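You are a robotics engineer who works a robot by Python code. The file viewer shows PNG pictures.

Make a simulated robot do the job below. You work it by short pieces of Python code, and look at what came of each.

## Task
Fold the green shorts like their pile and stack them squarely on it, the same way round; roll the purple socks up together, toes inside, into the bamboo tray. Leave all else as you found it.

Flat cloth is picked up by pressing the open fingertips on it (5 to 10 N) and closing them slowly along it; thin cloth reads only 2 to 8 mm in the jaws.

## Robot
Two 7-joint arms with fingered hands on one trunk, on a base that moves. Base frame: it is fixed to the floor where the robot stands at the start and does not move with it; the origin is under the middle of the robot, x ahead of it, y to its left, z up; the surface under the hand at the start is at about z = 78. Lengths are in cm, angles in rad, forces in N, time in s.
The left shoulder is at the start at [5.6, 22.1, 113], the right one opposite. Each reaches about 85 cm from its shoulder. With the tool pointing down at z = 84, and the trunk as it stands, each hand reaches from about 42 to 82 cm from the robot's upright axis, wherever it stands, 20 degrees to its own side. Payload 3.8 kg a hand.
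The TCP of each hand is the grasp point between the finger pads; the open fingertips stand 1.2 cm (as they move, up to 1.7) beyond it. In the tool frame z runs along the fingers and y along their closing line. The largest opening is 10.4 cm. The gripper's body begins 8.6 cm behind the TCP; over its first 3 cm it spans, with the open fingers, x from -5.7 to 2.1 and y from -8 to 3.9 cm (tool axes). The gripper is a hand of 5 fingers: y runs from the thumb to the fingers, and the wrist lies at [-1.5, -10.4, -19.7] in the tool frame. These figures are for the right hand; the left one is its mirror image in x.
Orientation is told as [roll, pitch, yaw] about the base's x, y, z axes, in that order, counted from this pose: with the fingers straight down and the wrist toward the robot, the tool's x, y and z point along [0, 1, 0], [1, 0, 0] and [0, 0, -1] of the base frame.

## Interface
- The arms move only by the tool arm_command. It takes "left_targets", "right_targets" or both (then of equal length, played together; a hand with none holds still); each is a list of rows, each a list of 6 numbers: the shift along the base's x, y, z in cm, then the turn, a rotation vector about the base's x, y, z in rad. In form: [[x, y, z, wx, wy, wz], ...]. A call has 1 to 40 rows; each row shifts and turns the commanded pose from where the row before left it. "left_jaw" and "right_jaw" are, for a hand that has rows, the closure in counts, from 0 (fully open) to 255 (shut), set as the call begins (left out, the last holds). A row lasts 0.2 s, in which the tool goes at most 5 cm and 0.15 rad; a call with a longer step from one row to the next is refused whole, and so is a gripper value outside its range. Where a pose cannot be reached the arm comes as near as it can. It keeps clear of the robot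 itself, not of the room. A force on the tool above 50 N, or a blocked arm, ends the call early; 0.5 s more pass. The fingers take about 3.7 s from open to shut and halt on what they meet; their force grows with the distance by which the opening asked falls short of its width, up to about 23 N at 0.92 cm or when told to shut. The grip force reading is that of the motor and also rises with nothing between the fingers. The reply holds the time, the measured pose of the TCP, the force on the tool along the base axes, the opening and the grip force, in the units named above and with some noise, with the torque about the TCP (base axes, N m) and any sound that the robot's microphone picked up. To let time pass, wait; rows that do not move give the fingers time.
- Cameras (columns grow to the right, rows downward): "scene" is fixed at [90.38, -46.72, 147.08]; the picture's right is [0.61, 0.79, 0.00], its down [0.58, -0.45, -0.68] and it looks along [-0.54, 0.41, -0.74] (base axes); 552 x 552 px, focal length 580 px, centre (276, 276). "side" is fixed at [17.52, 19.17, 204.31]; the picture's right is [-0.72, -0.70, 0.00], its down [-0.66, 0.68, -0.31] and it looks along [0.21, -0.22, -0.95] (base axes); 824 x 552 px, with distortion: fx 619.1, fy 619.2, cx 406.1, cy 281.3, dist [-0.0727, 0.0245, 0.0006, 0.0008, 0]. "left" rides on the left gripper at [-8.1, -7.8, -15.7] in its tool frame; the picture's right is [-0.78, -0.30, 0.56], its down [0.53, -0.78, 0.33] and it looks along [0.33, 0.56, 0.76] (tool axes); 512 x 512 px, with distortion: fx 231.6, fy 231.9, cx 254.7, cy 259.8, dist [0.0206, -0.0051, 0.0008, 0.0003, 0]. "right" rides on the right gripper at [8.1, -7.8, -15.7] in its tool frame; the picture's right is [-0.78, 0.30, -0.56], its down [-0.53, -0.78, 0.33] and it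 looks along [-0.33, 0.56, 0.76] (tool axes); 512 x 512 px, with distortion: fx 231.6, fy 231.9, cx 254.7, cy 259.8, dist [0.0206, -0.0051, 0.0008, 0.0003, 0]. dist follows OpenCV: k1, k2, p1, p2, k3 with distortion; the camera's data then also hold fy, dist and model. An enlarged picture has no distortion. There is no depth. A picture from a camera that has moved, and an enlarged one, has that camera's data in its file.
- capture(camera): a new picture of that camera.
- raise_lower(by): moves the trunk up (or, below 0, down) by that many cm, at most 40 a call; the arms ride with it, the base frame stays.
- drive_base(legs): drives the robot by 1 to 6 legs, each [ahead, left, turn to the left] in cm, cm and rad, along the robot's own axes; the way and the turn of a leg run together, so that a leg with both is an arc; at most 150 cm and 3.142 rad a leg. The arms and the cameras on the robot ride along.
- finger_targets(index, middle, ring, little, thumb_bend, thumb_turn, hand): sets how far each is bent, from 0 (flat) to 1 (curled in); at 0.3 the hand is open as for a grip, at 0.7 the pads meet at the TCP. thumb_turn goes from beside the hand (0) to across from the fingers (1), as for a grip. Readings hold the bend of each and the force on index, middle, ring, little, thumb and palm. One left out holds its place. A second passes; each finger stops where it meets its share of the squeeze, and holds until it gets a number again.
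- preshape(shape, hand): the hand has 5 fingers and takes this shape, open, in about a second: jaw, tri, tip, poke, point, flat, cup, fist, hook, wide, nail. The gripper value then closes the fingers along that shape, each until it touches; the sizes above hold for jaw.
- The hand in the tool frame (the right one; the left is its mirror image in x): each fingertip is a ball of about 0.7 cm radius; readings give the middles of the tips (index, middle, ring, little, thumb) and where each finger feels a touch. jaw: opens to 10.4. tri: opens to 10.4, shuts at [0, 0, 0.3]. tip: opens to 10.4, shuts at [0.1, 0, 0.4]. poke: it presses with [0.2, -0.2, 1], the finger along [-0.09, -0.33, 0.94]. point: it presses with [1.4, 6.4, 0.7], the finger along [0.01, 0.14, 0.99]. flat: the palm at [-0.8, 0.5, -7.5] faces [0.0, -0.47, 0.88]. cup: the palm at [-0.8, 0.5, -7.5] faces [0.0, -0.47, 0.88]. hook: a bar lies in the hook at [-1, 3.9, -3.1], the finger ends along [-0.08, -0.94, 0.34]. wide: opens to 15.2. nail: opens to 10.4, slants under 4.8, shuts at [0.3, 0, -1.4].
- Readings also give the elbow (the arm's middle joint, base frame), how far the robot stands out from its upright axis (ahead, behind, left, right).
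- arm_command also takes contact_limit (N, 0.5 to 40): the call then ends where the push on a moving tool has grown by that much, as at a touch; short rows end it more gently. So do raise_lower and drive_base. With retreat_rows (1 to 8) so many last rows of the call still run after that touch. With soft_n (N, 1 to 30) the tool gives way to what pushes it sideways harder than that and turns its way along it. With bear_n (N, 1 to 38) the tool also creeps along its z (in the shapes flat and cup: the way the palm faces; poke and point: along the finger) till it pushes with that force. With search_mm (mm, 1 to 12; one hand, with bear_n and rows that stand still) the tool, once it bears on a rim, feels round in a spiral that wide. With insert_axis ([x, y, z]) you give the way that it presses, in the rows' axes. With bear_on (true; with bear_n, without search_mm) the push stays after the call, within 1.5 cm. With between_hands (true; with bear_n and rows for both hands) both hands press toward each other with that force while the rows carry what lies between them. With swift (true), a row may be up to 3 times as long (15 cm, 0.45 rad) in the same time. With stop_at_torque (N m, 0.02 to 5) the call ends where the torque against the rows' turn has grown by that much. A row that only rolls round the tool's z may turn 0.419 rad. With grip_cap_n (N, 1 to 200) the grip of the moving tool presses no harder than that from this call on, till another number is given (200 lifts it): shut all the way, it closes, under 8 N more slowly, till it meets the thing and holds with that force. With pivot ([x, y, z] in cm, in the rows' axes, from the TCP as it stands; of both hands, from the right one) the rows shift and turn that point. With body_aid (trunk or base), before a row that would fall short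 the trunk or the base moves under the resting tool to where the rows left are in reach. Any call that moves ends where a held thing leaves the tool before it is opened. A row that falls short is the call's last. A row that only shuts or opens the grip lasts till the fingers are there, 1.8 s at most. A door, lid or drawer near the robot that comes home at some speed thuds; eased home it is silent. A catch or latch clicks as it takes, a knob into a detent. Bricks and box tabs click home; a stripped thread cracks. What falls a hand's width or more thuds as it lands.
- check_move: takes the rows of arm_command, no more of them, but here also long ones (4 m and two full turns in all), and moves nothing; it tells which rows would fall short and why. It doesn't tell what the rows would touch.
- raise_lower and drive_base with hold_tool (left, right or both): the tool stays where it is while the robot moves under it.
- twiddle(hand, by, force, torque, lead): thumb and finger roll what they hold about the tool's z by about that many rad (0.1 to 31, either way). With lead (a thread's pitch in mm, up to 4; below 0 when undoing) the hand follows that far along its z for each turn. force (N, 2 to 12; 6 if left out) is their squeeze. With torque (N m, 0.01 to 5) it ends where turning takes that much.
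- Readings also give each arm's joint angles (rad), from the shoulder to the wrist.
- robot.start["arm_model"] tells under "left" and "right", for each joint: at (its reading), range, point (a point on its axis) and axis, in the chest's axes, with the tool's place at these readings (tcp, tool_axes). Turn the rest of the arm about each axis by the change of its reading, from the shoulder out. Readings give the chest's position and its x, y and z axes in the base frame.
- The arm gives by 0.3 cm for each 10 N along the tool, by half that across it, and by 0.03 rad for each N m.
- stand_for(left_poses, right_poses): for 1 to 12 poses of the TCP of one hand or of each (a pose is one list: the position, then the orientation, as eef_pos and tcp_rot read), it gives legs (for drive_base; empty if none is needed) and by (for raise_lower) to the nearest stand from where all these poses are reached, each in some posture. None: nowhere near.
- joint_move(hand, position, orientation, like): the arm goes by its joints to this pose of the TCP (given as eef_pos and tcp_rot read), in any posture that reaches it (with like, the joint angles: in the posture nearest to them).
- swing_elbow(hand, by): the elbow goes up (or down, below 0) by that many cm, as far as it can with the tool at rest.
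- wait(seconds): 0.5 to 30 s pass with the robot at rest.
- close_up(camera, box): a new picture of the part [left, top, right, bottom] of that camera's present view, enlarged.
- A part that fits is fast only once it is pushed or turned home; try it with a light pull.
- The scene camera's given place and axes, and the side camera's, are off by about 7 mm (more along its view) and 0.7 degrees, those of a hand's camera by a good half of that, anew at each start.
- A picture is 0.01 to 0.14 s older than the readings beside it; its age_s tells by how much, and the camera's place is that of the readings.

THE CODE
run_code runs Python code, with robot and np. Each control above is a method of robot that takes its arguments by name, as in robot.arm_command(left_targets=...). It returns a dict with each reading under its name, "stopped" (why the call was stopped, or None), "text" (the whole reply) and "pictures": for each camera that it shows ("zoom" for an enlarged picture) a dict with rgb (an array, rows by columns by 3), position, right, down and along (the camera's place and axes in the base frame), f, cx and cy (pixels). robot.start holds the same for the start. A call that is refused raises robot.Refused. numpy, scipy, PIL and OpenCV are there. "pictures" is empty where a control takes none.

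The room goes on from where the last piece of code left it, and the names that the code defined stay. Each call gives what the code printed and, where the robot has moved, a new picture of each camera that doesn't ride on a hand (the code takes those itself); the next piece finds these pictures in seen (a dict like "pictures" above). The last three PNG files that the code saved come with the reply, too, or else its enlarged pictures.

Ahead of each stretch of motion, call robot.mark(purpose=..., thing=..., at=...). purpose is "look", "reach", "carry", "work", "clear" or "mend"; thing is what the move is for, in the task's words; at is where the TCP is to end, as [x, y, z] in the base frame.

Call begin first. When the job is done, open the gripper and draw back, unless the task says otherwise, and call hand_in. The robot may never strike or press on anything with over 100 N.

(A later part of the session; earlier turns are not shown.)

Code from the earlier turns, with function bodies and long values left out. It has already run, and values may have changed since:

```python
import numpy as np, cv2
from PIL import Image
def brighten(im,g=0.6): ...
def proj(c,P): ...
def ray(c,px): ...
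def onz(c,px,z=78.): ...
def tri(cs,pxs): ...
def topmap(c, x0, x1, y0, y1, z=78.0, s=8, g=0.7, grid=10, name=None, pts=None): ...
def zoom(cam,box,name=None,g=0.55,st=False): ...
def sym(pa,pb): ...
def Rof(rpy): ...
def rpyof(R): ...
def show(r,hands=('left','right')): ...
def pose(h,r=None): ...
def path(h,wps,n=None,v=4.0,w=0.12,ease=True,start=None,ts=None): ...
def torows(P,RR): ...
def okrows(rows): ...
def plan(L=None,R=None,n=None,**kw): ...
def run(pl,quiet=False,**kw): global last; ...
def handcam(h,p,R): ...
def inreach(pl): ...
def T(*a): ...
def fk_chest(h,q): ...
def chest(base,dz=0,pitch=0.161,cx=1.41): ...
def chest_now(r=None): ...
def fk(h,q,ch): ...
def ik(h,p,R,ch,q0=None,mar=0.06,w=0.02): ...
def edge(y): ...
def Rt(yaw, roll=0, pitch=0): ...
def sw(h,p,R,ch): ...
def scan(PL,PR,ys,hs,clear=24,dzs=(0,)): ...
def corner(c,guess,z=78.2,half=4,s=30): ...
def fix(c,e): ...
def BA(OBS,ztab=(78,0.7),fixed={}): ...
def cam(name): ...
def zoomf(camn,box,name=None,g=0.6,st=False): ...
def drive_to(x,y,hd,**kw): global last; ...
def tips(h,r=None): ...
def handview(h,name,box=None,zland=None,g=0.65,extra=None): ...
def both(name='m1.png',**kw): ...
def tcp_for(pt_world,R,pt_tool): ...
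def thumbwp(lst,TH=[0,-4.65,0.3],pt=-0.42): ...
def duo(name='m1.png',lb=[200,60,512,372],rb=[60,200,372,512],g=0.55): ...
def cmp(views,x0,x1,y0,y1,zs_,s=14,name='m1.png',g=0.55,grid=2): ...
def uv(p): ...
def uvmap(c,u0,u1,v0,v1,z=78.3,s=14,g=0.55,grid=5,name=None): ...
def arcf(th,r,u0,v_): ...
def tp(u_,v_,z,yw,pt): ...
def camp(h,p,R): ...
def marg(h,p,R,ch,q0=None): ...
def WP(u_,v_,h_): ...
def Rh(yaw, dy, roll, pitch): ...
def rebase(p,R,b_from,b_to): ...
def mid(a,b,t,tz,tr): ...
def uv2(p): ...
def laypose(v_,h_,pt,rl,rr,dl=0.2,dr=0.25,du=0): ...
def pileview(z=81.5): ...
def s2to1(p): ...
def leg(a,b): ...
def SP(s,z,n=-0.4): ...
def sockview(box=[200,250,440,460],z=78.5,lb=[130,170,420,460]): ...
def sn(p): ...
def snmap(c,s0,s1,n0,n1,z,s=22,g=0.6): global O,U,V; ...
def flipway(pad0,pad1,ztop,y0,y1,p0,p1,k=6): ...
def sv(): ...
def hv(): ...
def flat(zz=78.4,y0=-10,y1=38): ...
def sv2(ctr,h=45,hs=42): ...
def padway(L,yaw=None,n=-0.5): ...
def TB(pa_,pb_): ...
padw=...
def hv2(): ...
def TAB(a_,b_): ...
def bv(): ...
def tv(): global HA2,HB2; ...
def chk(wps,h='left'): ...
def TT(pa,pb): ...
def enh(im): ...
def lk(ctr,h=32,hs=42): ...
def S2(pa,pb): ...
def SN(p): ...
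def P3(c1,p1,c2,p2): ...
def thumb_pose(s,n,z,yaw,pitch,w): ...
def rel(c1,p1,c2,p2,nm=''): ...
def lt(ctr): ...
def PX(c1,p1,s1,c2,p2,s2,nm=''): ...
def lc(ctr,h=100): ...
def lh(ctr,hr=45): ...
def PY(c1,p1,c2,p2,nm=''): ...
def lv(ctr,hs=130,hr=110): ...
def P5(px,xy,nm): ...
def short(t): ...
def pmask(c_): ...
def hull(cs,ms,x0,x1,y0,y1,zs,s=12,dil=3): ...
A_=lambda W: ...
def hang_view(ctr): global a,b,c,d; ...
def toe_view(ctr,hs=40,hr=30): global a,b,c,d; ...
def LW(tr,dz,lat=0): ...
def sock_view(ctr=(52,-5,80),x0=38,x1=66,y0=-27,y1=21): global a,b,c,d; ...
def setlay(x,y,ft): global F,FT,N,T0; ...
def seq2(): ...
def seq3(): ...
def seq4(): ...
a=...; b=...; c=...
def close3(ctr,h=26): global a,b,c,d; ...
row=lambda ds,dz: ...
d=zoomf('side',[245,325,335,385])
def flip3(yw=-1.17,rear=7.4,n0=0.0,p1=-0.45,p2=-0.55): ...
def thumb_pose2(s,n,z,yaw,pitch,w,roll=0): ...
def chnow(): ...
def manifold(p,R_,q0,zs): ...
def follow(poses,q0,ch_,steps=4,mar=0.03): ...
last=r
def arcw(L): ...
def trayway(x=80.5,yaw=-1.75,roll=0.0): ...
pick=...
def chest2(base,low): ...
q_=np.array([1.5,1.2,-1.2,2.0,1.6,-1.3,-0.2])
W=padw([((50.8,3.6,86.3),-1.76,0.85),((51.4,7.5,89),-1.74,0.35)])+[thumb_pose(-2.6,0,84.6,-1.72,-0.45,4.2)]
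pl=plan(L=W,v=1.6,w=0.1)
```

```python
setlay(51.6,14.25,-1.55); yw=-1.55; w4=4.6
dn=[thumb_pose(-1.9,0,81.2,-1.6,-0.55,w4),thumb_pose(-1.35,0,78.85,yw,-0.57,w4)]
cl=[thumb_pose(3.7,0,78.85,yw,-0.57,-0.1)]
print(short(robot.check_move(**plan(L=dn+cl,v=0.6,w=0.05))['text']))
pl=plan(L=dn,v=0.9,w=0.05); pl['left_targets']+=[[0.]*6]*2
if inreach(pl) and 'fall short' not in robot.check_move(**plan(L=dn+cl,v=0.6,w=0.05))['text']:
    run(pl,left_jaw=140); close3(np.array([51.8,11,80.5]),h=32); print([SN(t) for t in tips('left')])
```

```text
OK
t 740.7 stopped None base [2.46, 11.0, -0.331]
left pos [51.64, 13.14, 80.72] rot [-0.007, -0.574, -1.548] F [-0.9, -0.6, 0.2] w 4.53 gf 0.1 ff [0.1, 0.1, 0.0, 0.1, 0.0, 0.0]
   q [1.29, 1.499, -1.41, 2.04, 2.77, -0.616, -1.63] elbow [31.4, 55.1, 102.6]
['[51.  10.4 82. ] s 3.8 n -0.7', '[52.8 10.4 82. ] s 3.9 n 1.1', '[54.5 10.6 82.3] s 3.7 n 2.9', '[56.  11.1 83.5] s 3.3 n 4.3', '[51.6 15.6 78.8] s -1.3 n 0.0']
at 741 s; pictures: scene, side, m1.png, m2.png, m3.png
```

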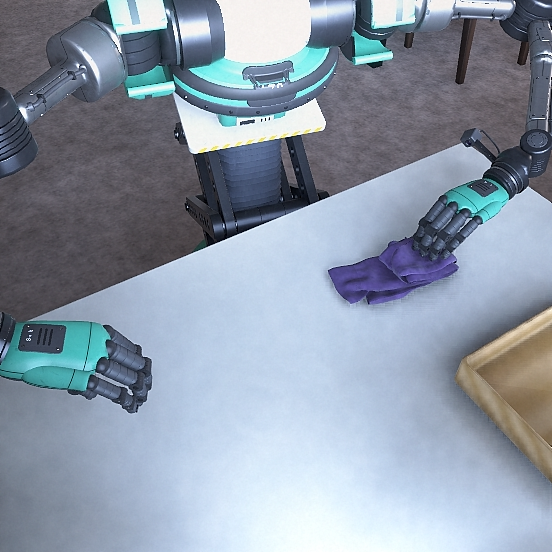

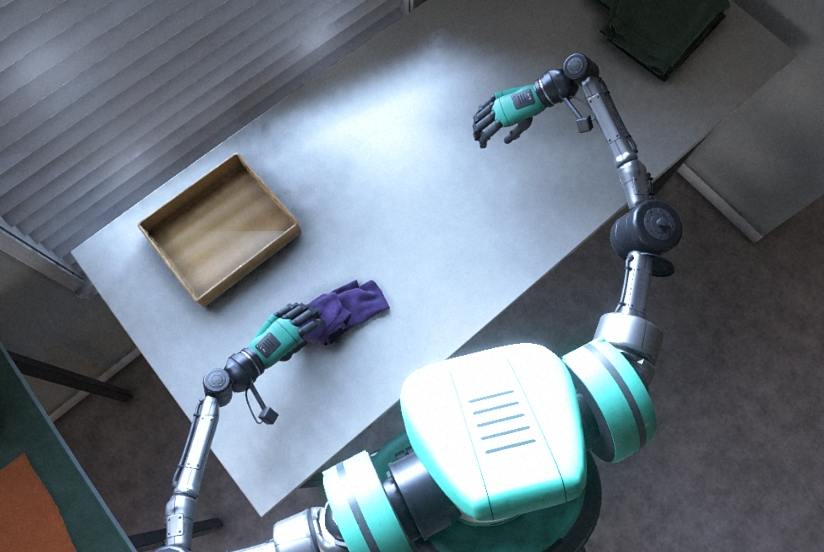

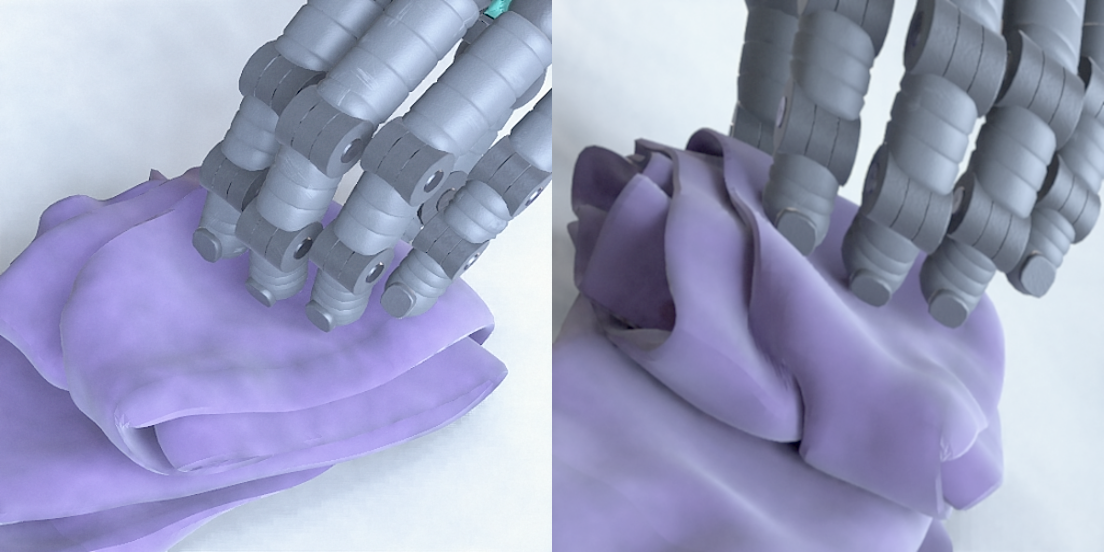

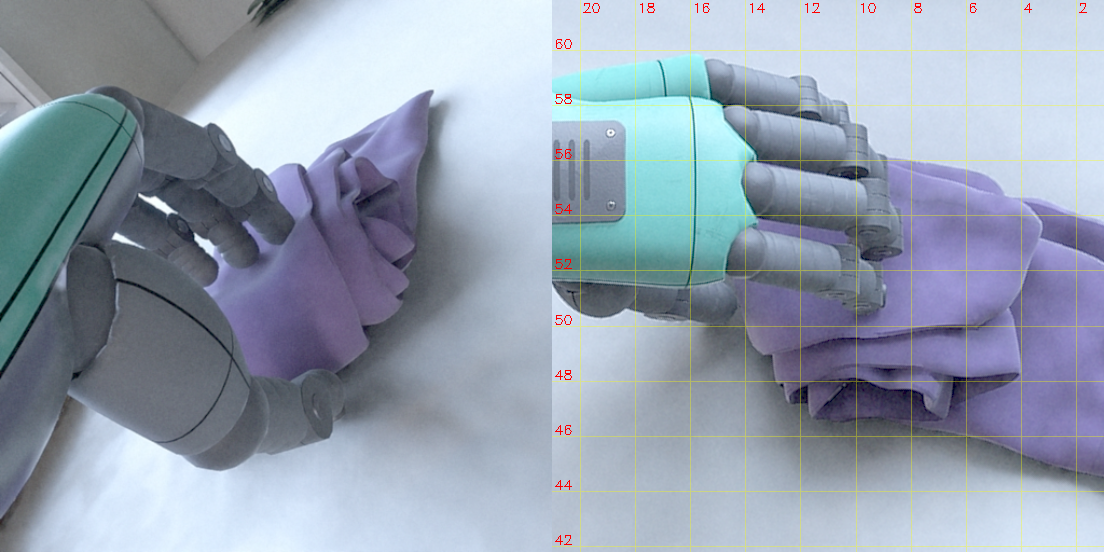

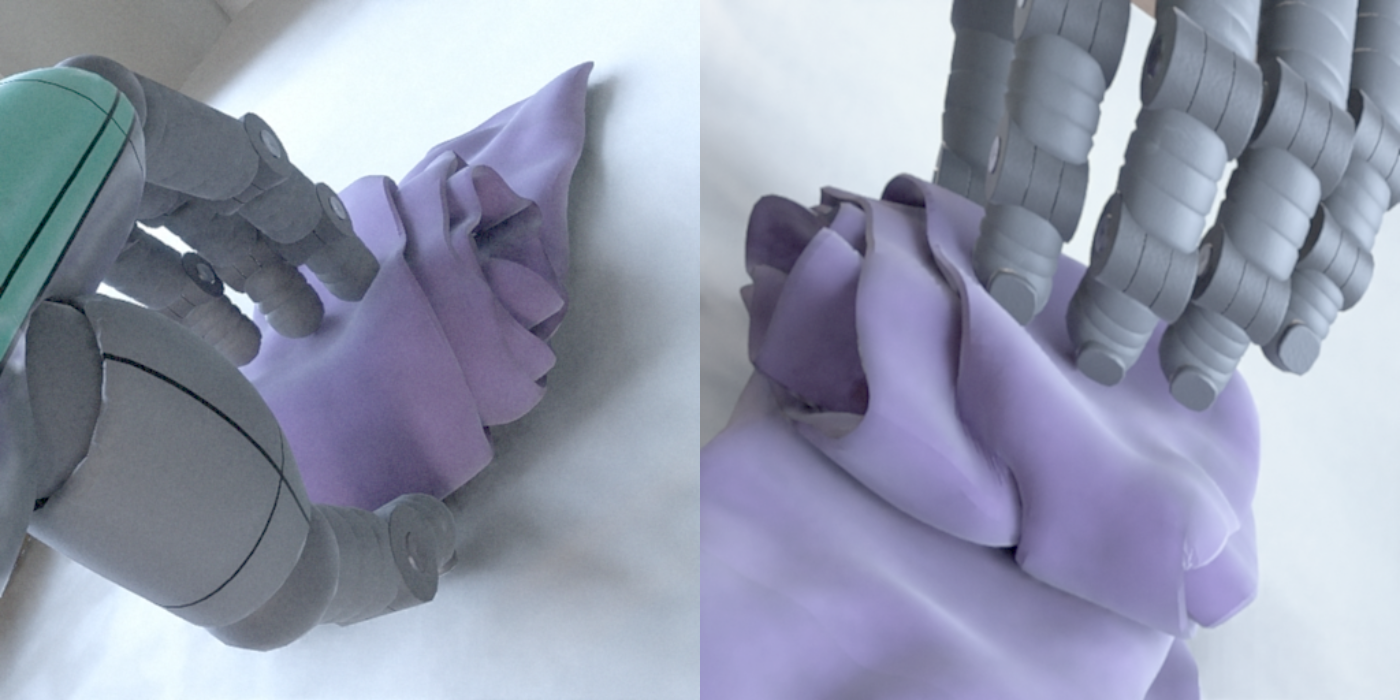

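```python
cl=[thumb_pose(3.55,0,78.8,yw,-0.57,-0.1)]
pl=plan(L=cl,n=8,ease=False); pl['left_targets']+=[[0.]*6]*2
if inreach(pl):
    run(pl,left_jaw=255); close3(np.array([51.6,9,80.5]),h=32); print([SN(t) for t in tips('left')])
```

```text
t 743.3 stopped None base [2.46, 11.0, -0.331]
left pos [51.69, 10.26, 79.88] rot [0.002, -0.57, -1.555] F [-0.4, 1.1, 8.3] w 0.0 gf 22.6 ff [0.0, 0.1, 0.1, 0.0, 0.0, 0.1]
   q [1.286, 1.414, -1.414, 2.033, 2.7, -0.545, -1.574] elbow [33.09, 53.91, 101.39]
['[51.1  9.4 79.8] s 4.9 n -0.6', '[52.7  9.6 79.9] s 4.7 n 1.0', '[54.6 10.1 79.9] s 4.2 n 2.9', '[55.9 10.9 81. ] s 3.4 n 4.2', '[51.7 11.3 78.7] s 3.0 n 0.0']
at 745 s; pictures: scene, side, m1.png, m2.png, m3.png
```

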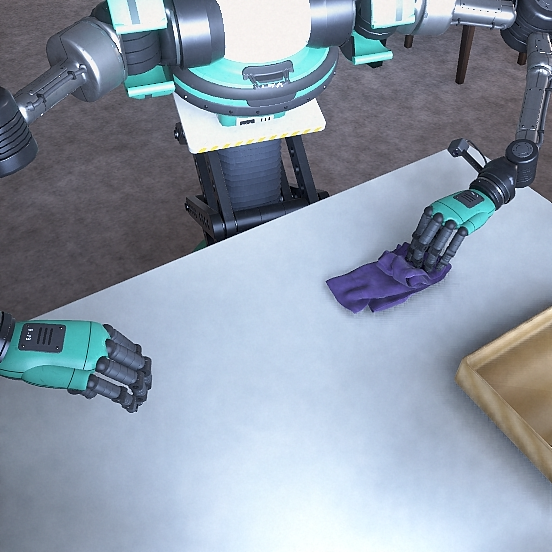

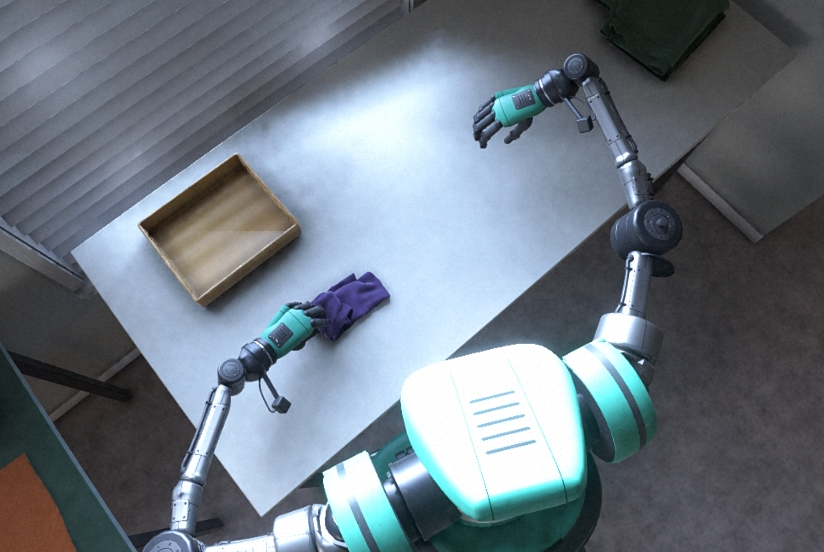

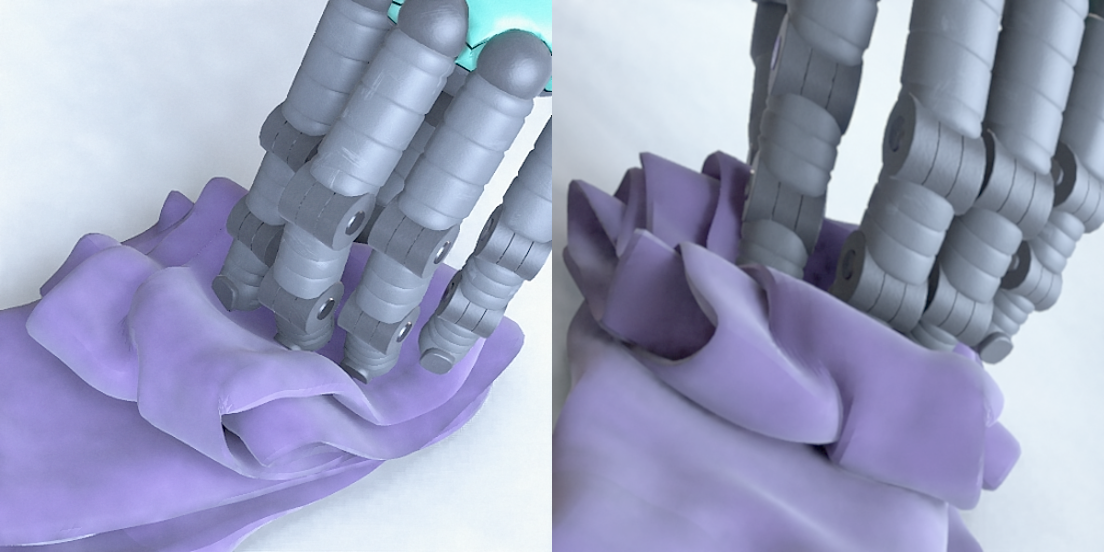

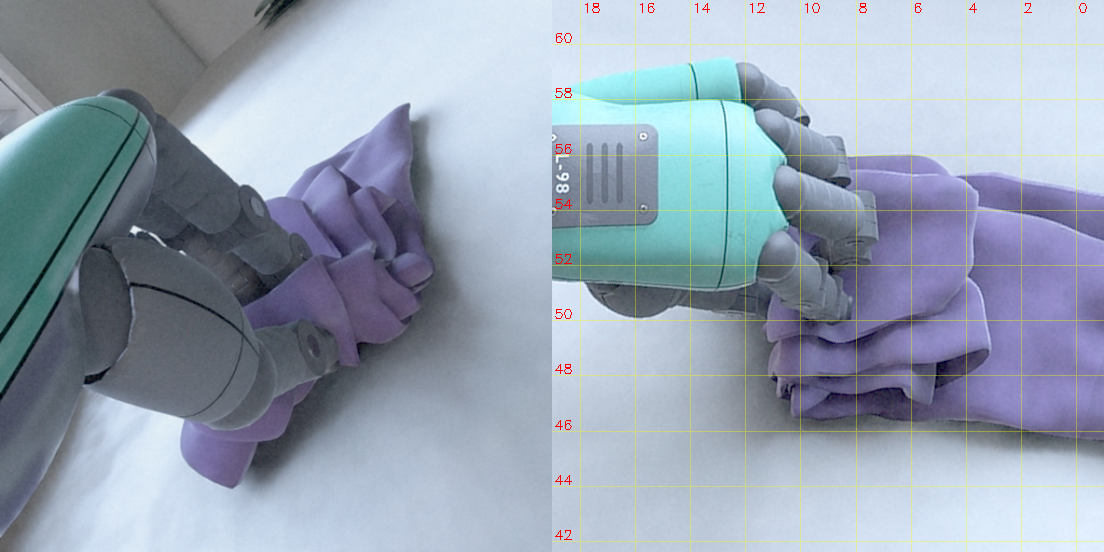

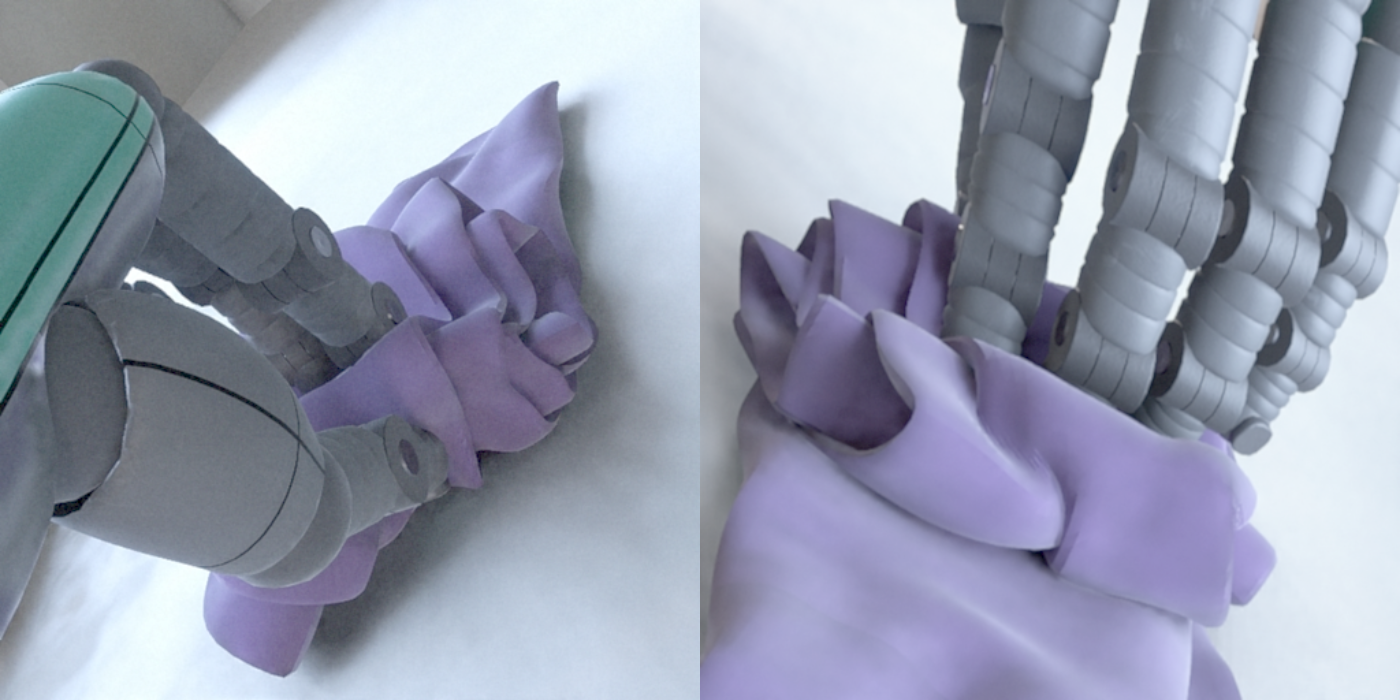

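```python
robot.mark(purpose='carry',thing='rolled purple socks (to the bamboo tray)',at=[80.3,10.5,83.3])
W=padw([((51.7,9.5,82),-1.55,-0.4),((51.7,7.8,85),-1.56,-0.15),((51.7,5.5,88),-1.58,0.05)])
pl=plan(L=W,v=0.9,w=0.07)
if inreach(pl):
    run(pl); close3(np.array([51.6,4.5,83.5]),h=38)
```

```text
t 748.3 stopped None base [2.46, 11.0, -0.331]
left pos [51.67, 5.46, 87.94] rot [0.005, 0.045, -1.571] F [-0.4, -0.5, 0.0] w 0.0 gf 23.0 ff [0.0, 0.0, 0.1, 0.0, 0.0, 0.0]
   q [1.906, 1.035, -1.548, 2.019, 1.801, -1.051, -0.297] elbow [41.9, 45.91, 106.0]
at 749 s; pictures: scene, side, m1.png, m2.png, m3.png
```

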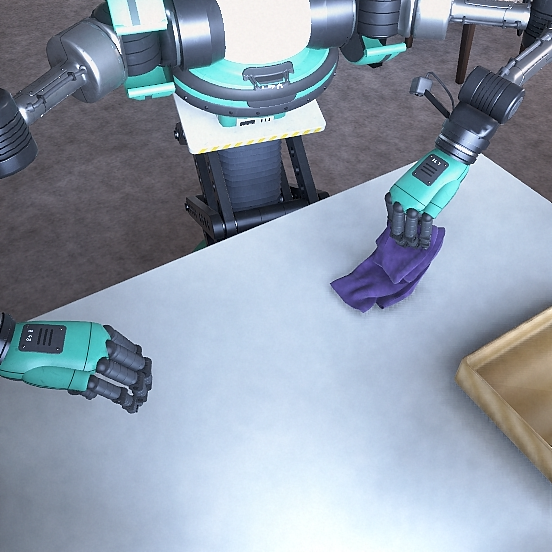

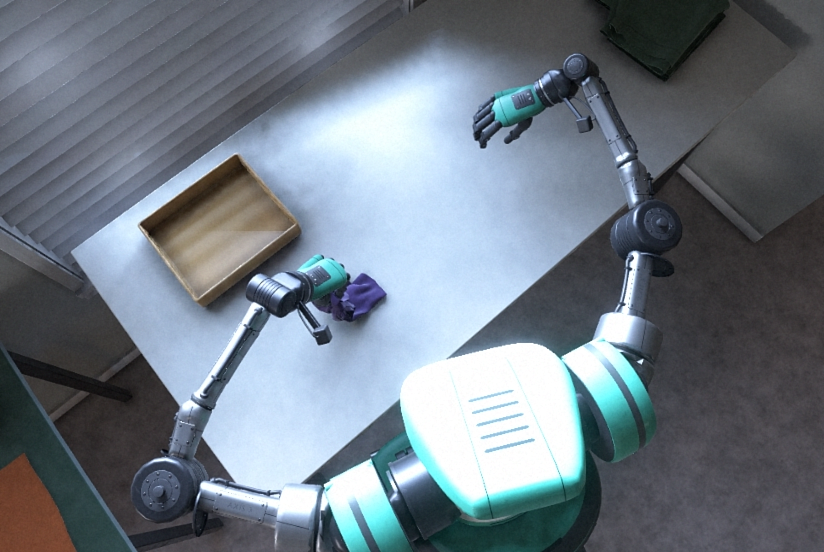

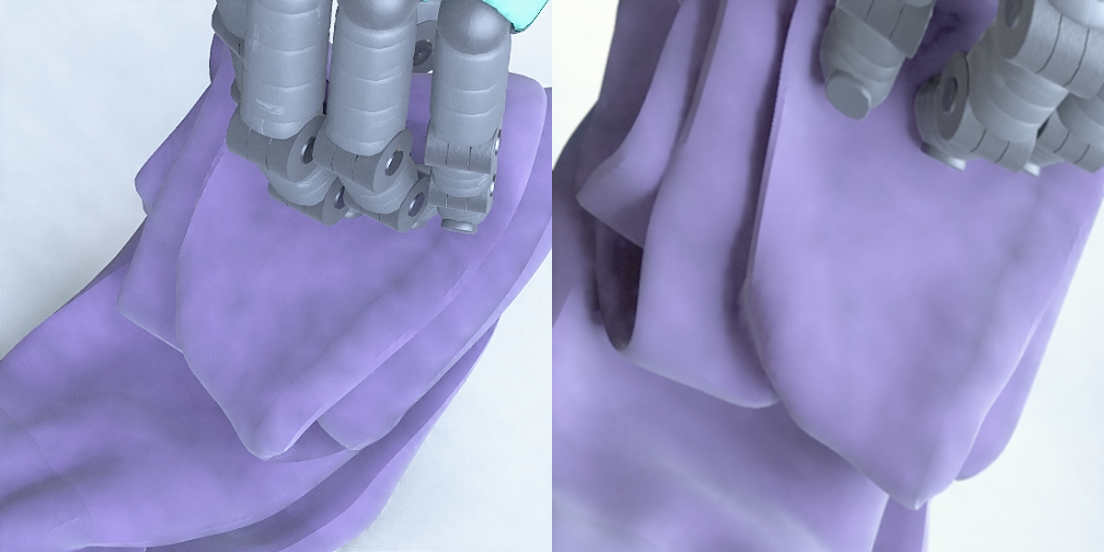

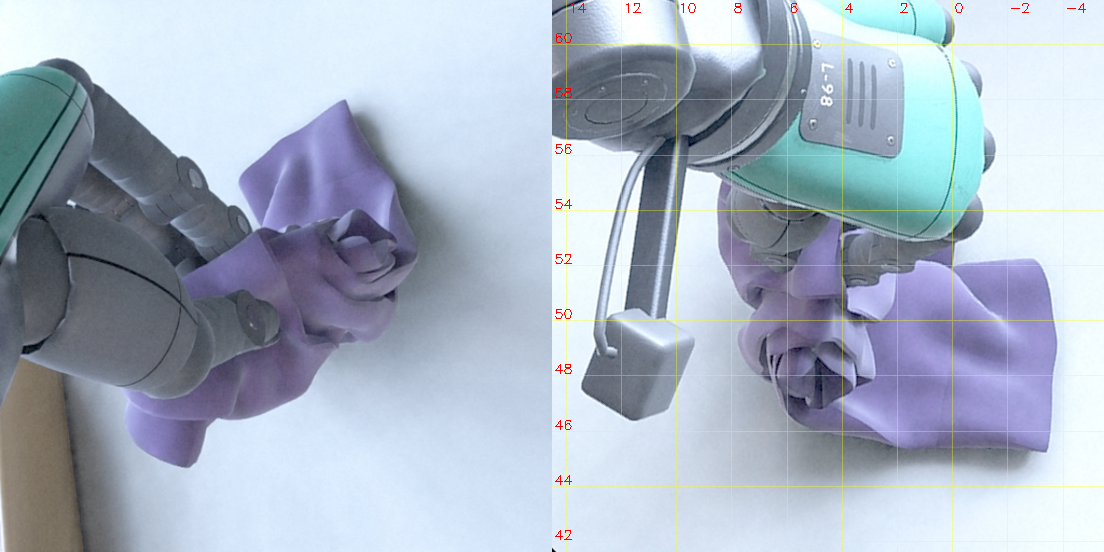

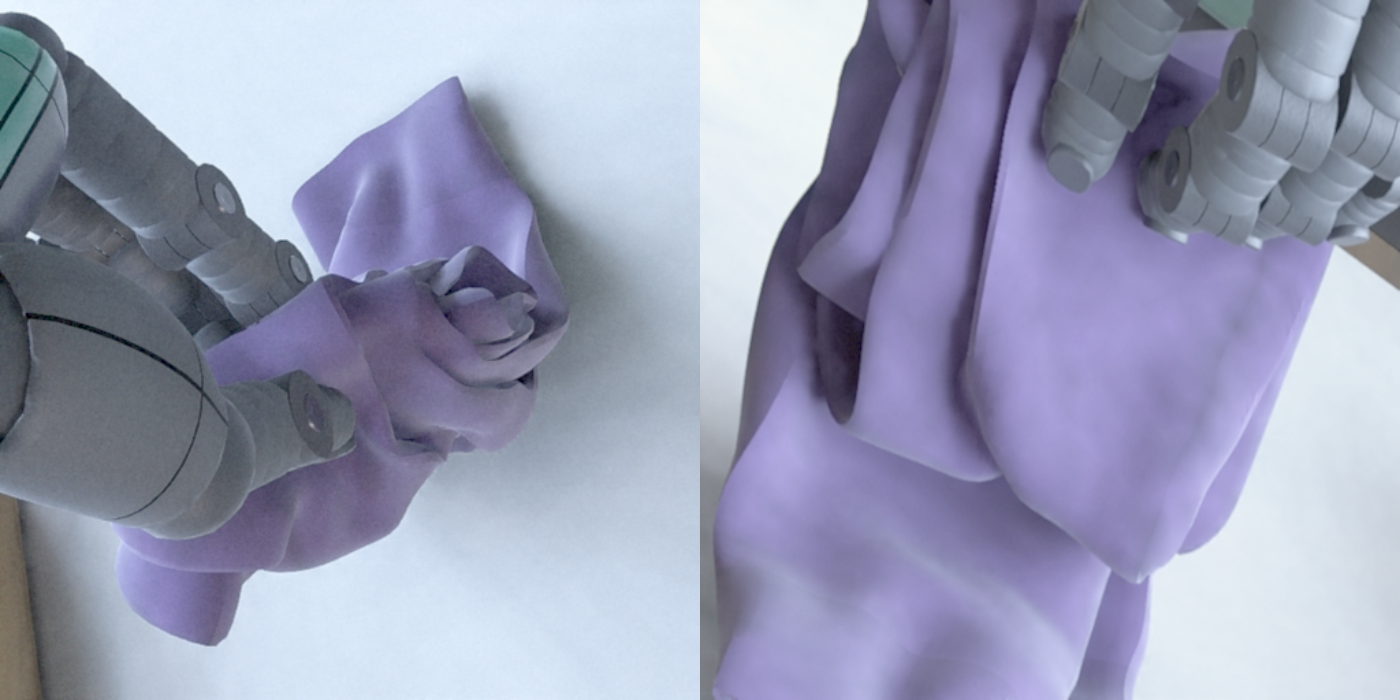

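```python
PX(a,(120,305),552,b,(150,420),700,'A fold right'); PX(a,(265,455),552,b,(440,580),700,'B fold left'); PX(a,(350,448),552,b,(490,552),700,'A fold left')
W=padw([((52.5,4.5,93),-1.62,0.15),((56,5,99),-1.68,0.25),((62,6,102.5),-1.75,0.3)])
pl=plan(L=W,v=1.6,w=0.07)
if inreach(pl):
    run(pl); hang_view([62,5,92])
```

```text
A fold right [48.2  3.  80.9] s 11.2 n -3.6 [[-0.0, -2.0], [1.0, 2.0]]
B fold left [54.1  2.1 81.2] s 12.2 n 2.2 [[-0.0, -1.0], [0.0, 1.0]]
A fold left [55.2  3.6 81.6] s 10.7 n 3.4 [[-0.0, -3.0], [1.0, 2.0]]
t 752.3 stopped None base [2.46, 11.0, -0.331]
left pos [62.04, 5.84, 102.87] rot [-0.002, 0.304, -1.754] F [0.0, -0.4, 0.1] w 0.0 gf 23.2 ff [0.0, 0.1, 0.0, 0.0, 0.0, 0.0]
   q [2.164, 0.579, -1.48, 1.218, 1.976, -1.658, -0.693] elbow [45.49, 33.99, 113.2]
at 753 s; pictures: scene, side, m1.png, m2.png
```

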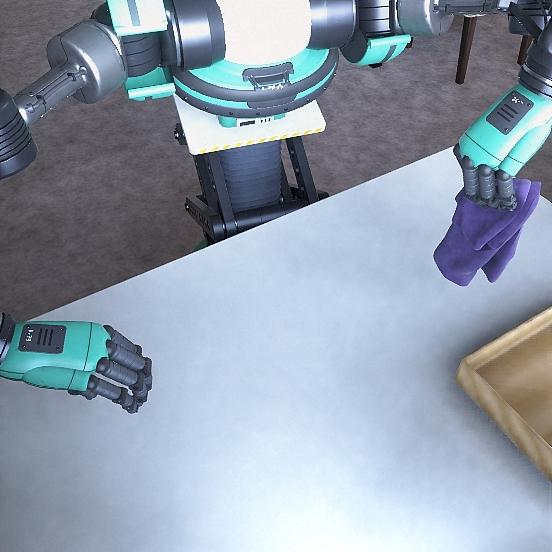

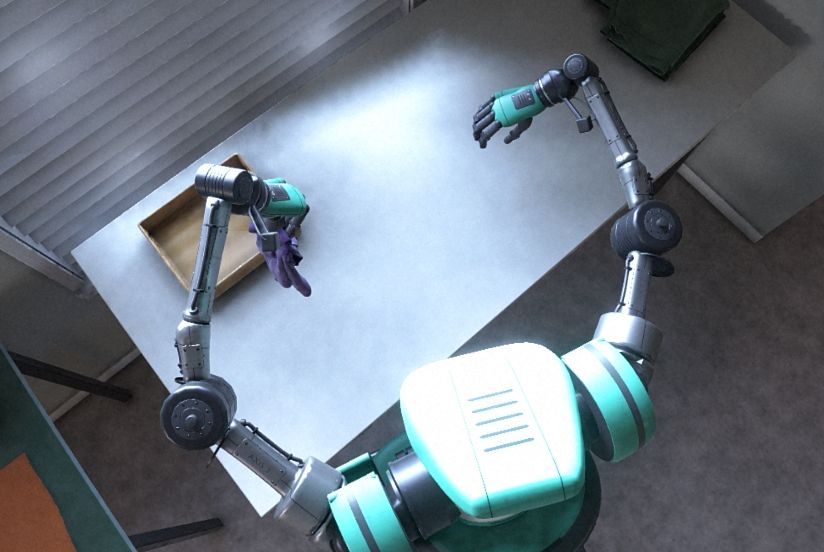

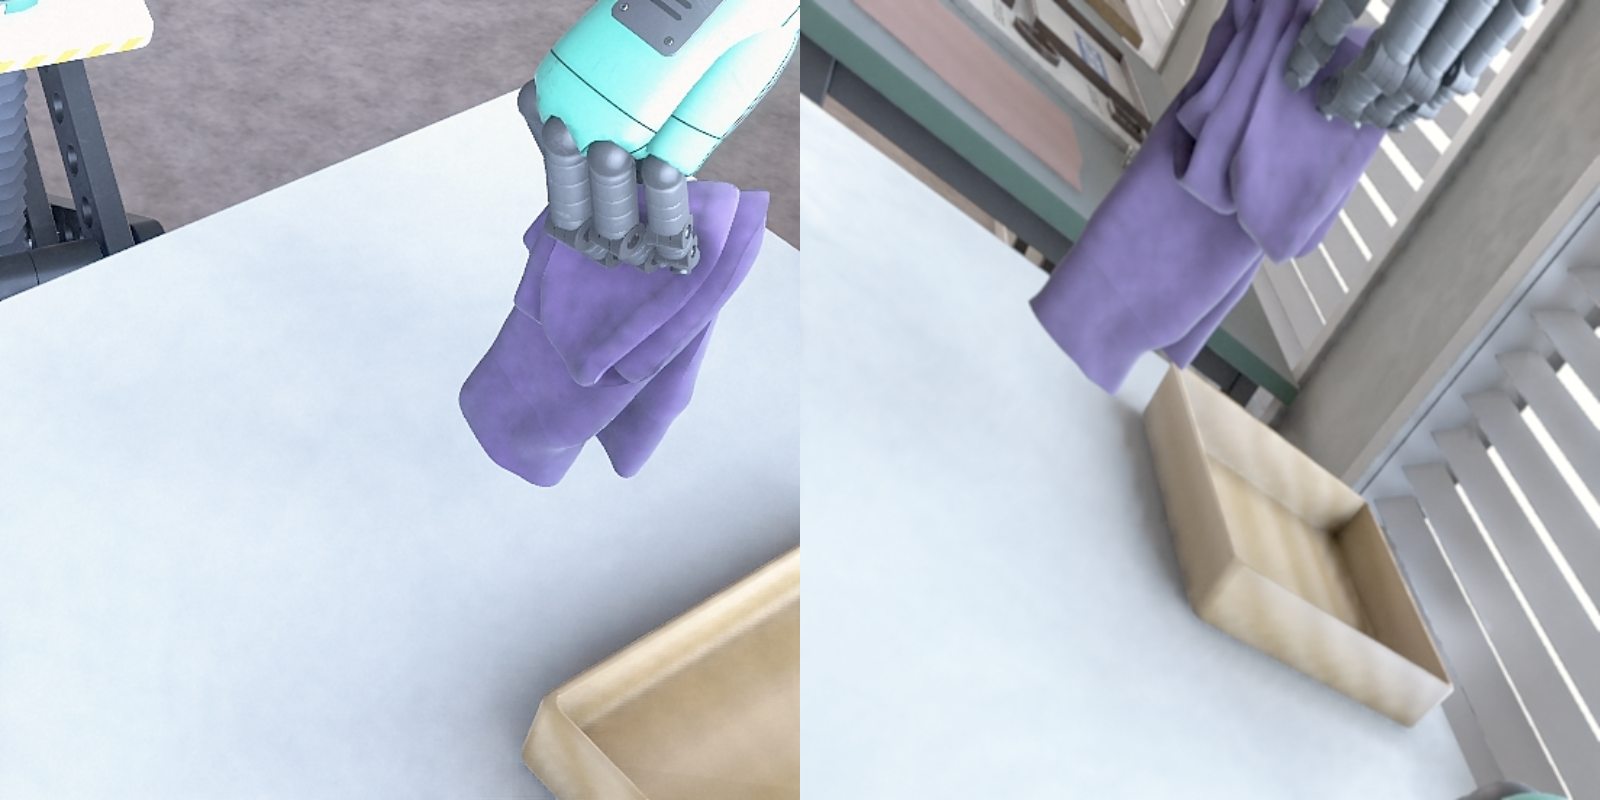

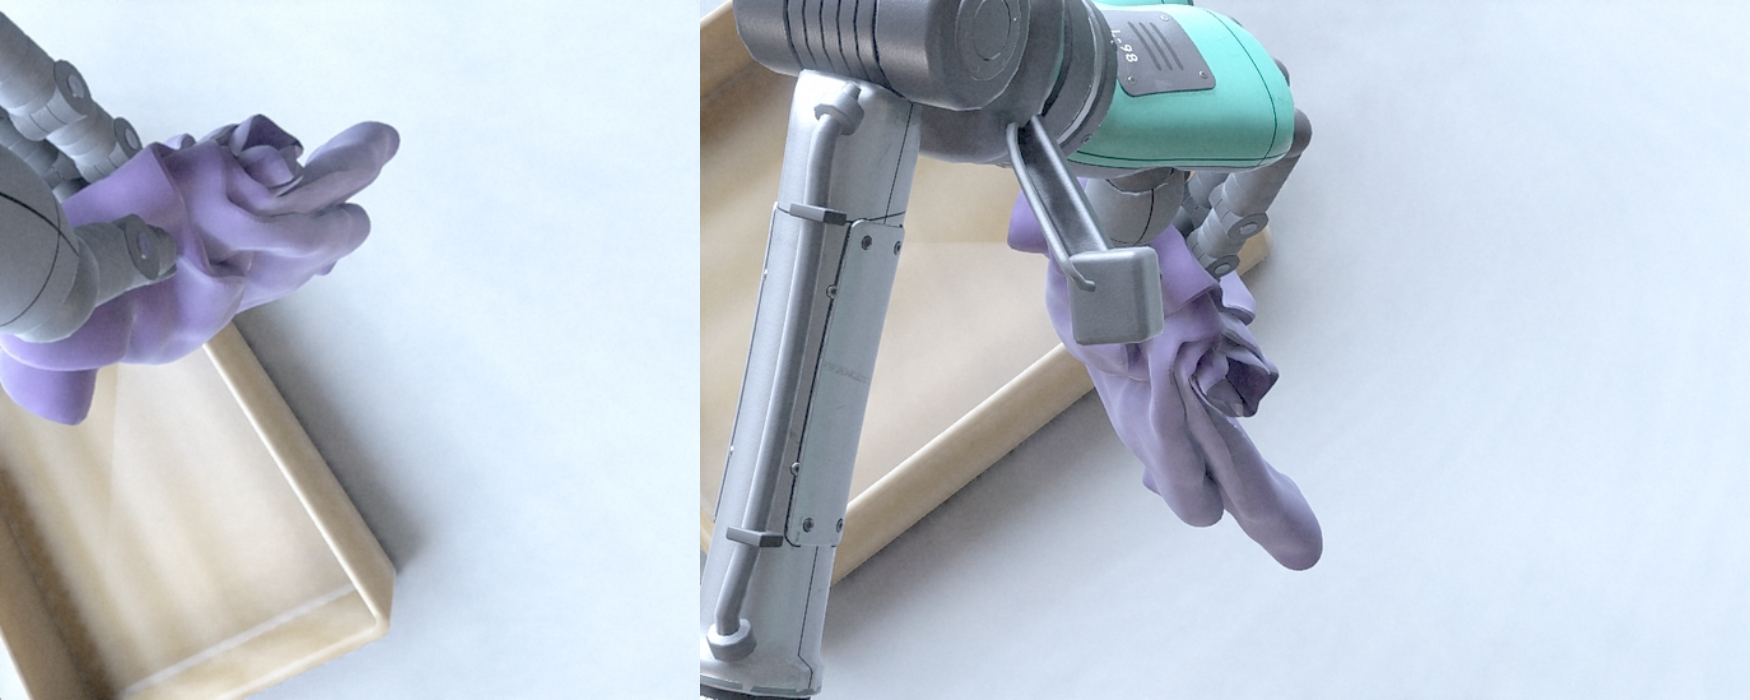

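```python
p,R_=pose('left'); pad=p+R_@np.array([0,0,0.35]); print(pad)
setlay(pad[0],pad[1],-1.754)
PX(a,(545,487),800,b,(313,393),800,'A low'); PX(b,(230,300),800,d,(610,565),1050,'A inner'); PX(a,(627,477),800,b,(385,368),800,'B low')
PX(a,(588,387),800,b,(482,262),800,'core B left'); PX(a,(515,302),800,b,(377,180),800,'core A right')
cs=[a,b,c,d]; ms=[pmask(c_) for c_ in cs]
ms=[cv2.morphologyEx(m.astype(np.uint8),cv2.MORPH_CLOSE,np.ones((9,9),np.uint8))>0 for m in ms]
ims=hull([a,b,d],[ms[0],ms[1],ms[3]],52,70,-2,15,[85,86.5,88,90,92,94,96,98,100,102],s=17)
Image.fromarray(np.vstack([np.hstack(ims[:5]),np.hstack(ims[5:])])).save('m2.png')
```

```text
[ 62.0583985    5.94314274 102.5360493 ]
A low [61.6  7.7 83.8] s -1.6 n -0.8 [[-0.0, -1.0], [0.0, 1.0]]
A inner [55.4  8.1 85.7] s -0.9 n -6.9 [[1.0, 0.0], [1.0, 2.0]]
B low [65.1  8.5 87.1] s -3.1 n 2.5 [[-0.0, -1.0], [0.0, 0.0]]
core B left [64.2  3.4 95.7] s 2.1 n 2.6 [[-0.0, -0.0], [0.0, 0.0]]
core A right [58.3  5.5 95.1] s 1.1 n -3.6 [[-0.0, 1.0], [-0.0, -1.0]]
at 753 s; pictures: m2.png
```

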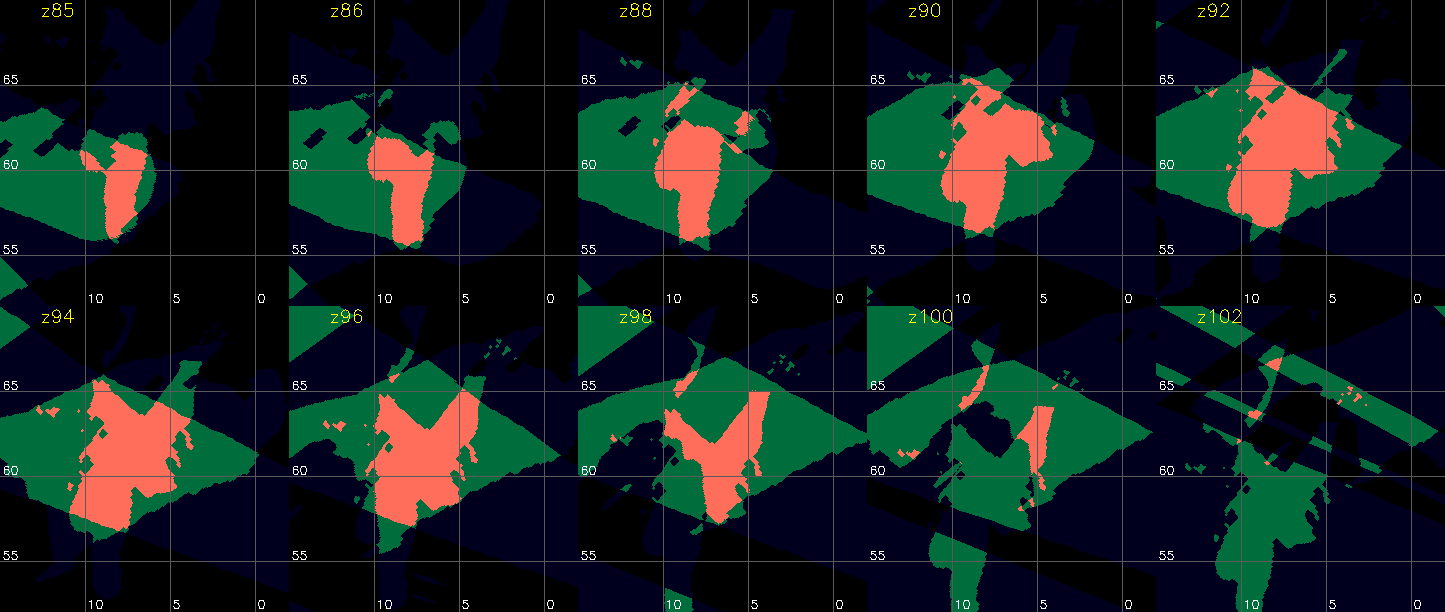

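```python
r=robot.drive_base(legs=[[0,0,-0.48]],hold_tool='left'); last=r; show(r,['left','right']); print(r['text'][:300])
def trayW(L,yaw=-1.72,roll=0.0):
    out=[]
    for it in L:
        pad_,pt=it[:2]; y_=it[2] if len(it)>2 else yaw
        R_=Rt(y_,roll,pt); out.append((tcp_for(pad_,R_,[0,0,0.35]),R_))
    return out
Wc=trayW([((70,4,105.3),0.3),((80.5,2.5,105),0.3),((80.8,2.3,98),0.3)])
Wl=trayW([((80.9,4.5,96),0.3),((81.1,9,93),0.3),((81.3,13.5,89.5),0.32),((81.5,16.5,87),0.38)])
Wr=trayW([((81.4,15,86.3),0.6),((81,12.3,85),0.85),((80.6,10,83.2),1.03,-1.8),((80.5,9,85.5),0.7,-1.8),((80.5,10,95),0.4,-1.8)])
for W in (Wc,Wc+Wl,Wc+Wl+Wr): print(short(chk(W)))
```

```text
t 758.0 stopped None base [2.79, 10.87, -0.817]
left pos [61.92, 5.23, 102.86] rot [-0.004, 0.309, -1.766] F [-0.1, -1.2, 0.5] w 0.0 gf 22.8 ff [0.1, 0.0, 0.0, 0.1, 0.0, 0.0]
   q [2.236, 1.384, -1.436, 1.684, 1.916, -1.801, -0.531] elbow [50.2, 33.7, 108.3]
right pos [20.88, -58.16, 90.01] rot [0.005, -0.248, 0.552] F [-0.1, 0.0, 0.7] w 4.22 gf 0.0 ff [0.0, 0.1, 0.1, 0.1, 0.0, 0.0]
   q [1.768, 0.887, -1.346, 0.805, 2.306, -1.55, -1.428] elbow [-8.81, -39.7, 103.99]
clock: 758.0
left_eef_pos: [61.92, 5.23, 102.86]
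left_tcp_rot: [-0.004, 0.309, -1.766]
left_contact_force: [-0.1, -1.2, 0.5]
left_ft_torque: [0.15, -0.04, -0.02]
left_grip_width: 0.0
left_gripper_force: 22.8
left_shape: jaw
left_bend: [0.67, 0.71, 0.72, 0.72, 0.67, 1.0]
left_finger forces: [0.1, 0.0
row 2, 3 (row 2: the arm is stretched; short by 1.6 cm and 0.0 rad; another posture of the arm reaches the last pose; with
row 2, 3 (row 2: the arm is stretched; short by 1.6 cm and 0.0 rad; another posture of the arm reaches the last pose; with
row 2, 3 (row 2: the arm is stretched; short by 1.6 cm and 0.0 rad; another posture of the arm reaches the last pose; with
at 759 s; pictures: scene, side
```

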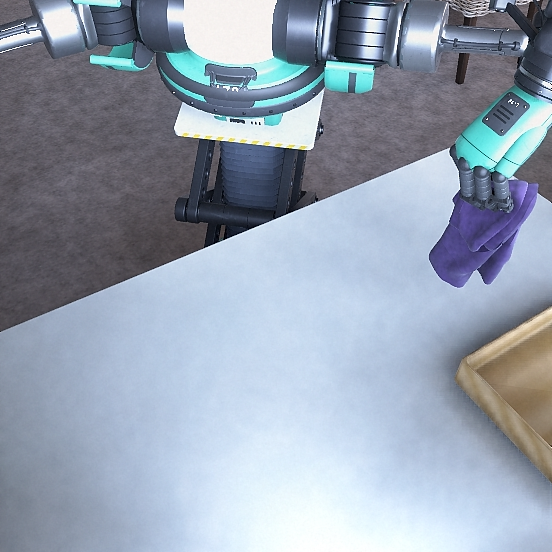

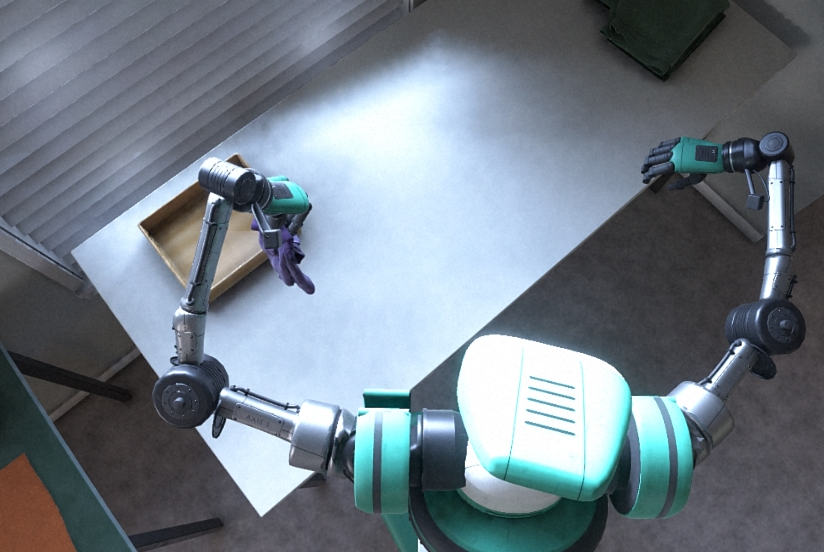

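```python
def TW(L):
    out=[]
    for pad_,y_,ro,pt in L:
        R_=Rt(y_,ro,pt); out.append((tcp_for(pad_,R_,[0,0,0.35]),R_))
    return out
Wc=TW([((69,4.8,104.9),-1.74,0.06,0.2),((79,4,104.6),-1.72,0.12,0.12),((81,3.6,101.5),-1.72,0.1,0.14),((81.2,3.4,98.2),-1.72,0.08,0.16)])
Wl=TW([((81.3,5.3,96.3),-1.72,0.08,0.16),((81.4,9.5,93.4),-1.72,0.05,0.2),((81.5,14,90),-1.72,0.02,0.27),((81.6,16.8,87.3),-1.72,0,0.35)])
Wr=TW([((81.4,15,86.3),-1.74,0,0.6),((81,12.3,85),-1.77,0,0.85),((80.6,9.8,83.2),-1.8,0,1.02),((80.5,9,85.5),-1.8,0,0.7),((80.5,10,95),-1.8,0,0.4)])
pl=plan(L=Wc+Wl+Wr,v=2.6,w=0.13); print(len(pl['left_targets']),short(robot.check_move(**pl)['text']) if len(pl['left_targets'])<=40 else short(chk(Wc+Wl+Wr)))
pl=plan(L=Wc,v=1.7,w=0.07)
def tray_view(ctr,hl=120,hr=40):
    global a,b,c,d
    ctr=np.array(ctr,float)
    Lf=cam('left'); u=np.clip(proj(Lf,ctr),hl,512-hl); c=zoomf('left',[u[0]-hl,u[1]-hl,u[0]+hl,u[1]+hl])
    Rf=cam('right'); u=proj(Rf,ctr); b=zoomf('right',[u[0]-hr,u[1]-hr,u[0]+hr,u[1]+hr])
    d=zoomf('side',[125,150,350,300]); a=zoomf('scene',[412,250,552,390])
    Image.fromarray(np.hstack([cv2.resize(brighten(c['rgb'],0.55),(750,750)),cv2.resize(brighten(b['rgb'],0.5),(750,750))])).save('m1.png')
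    Image.fromarray(np.hstack([cv2.resize(brighten(d['rgb'],0.5),(1050,700)),cv2.resize(brighten(a['rgb'],0.65),(700,700))])).save('m2.png')
if inreach(pl):
    run(pl); tray_view([80,6,88],hl=140,hr=42)
```

```text
35 OK
t 764.0 stopped None base [2.79, 10.87, -0.817]
left pos [81.22, 3.34, 98.52] rot [0.08, 0.157, -1.723] F [-0.3, -0.4, 0.1] w 0.0 gf 23.1 ff [0.0, 0.0, 0.0, 0.1, 0.1, 0.0]
   q [2.11, 1.004, -1.477, 0.702, 1.848, -1.639, -1.171] elbow [53.31, 22.9, 109.79]
at 765 s; pictures: scene, side, m1.png, m2.png
```

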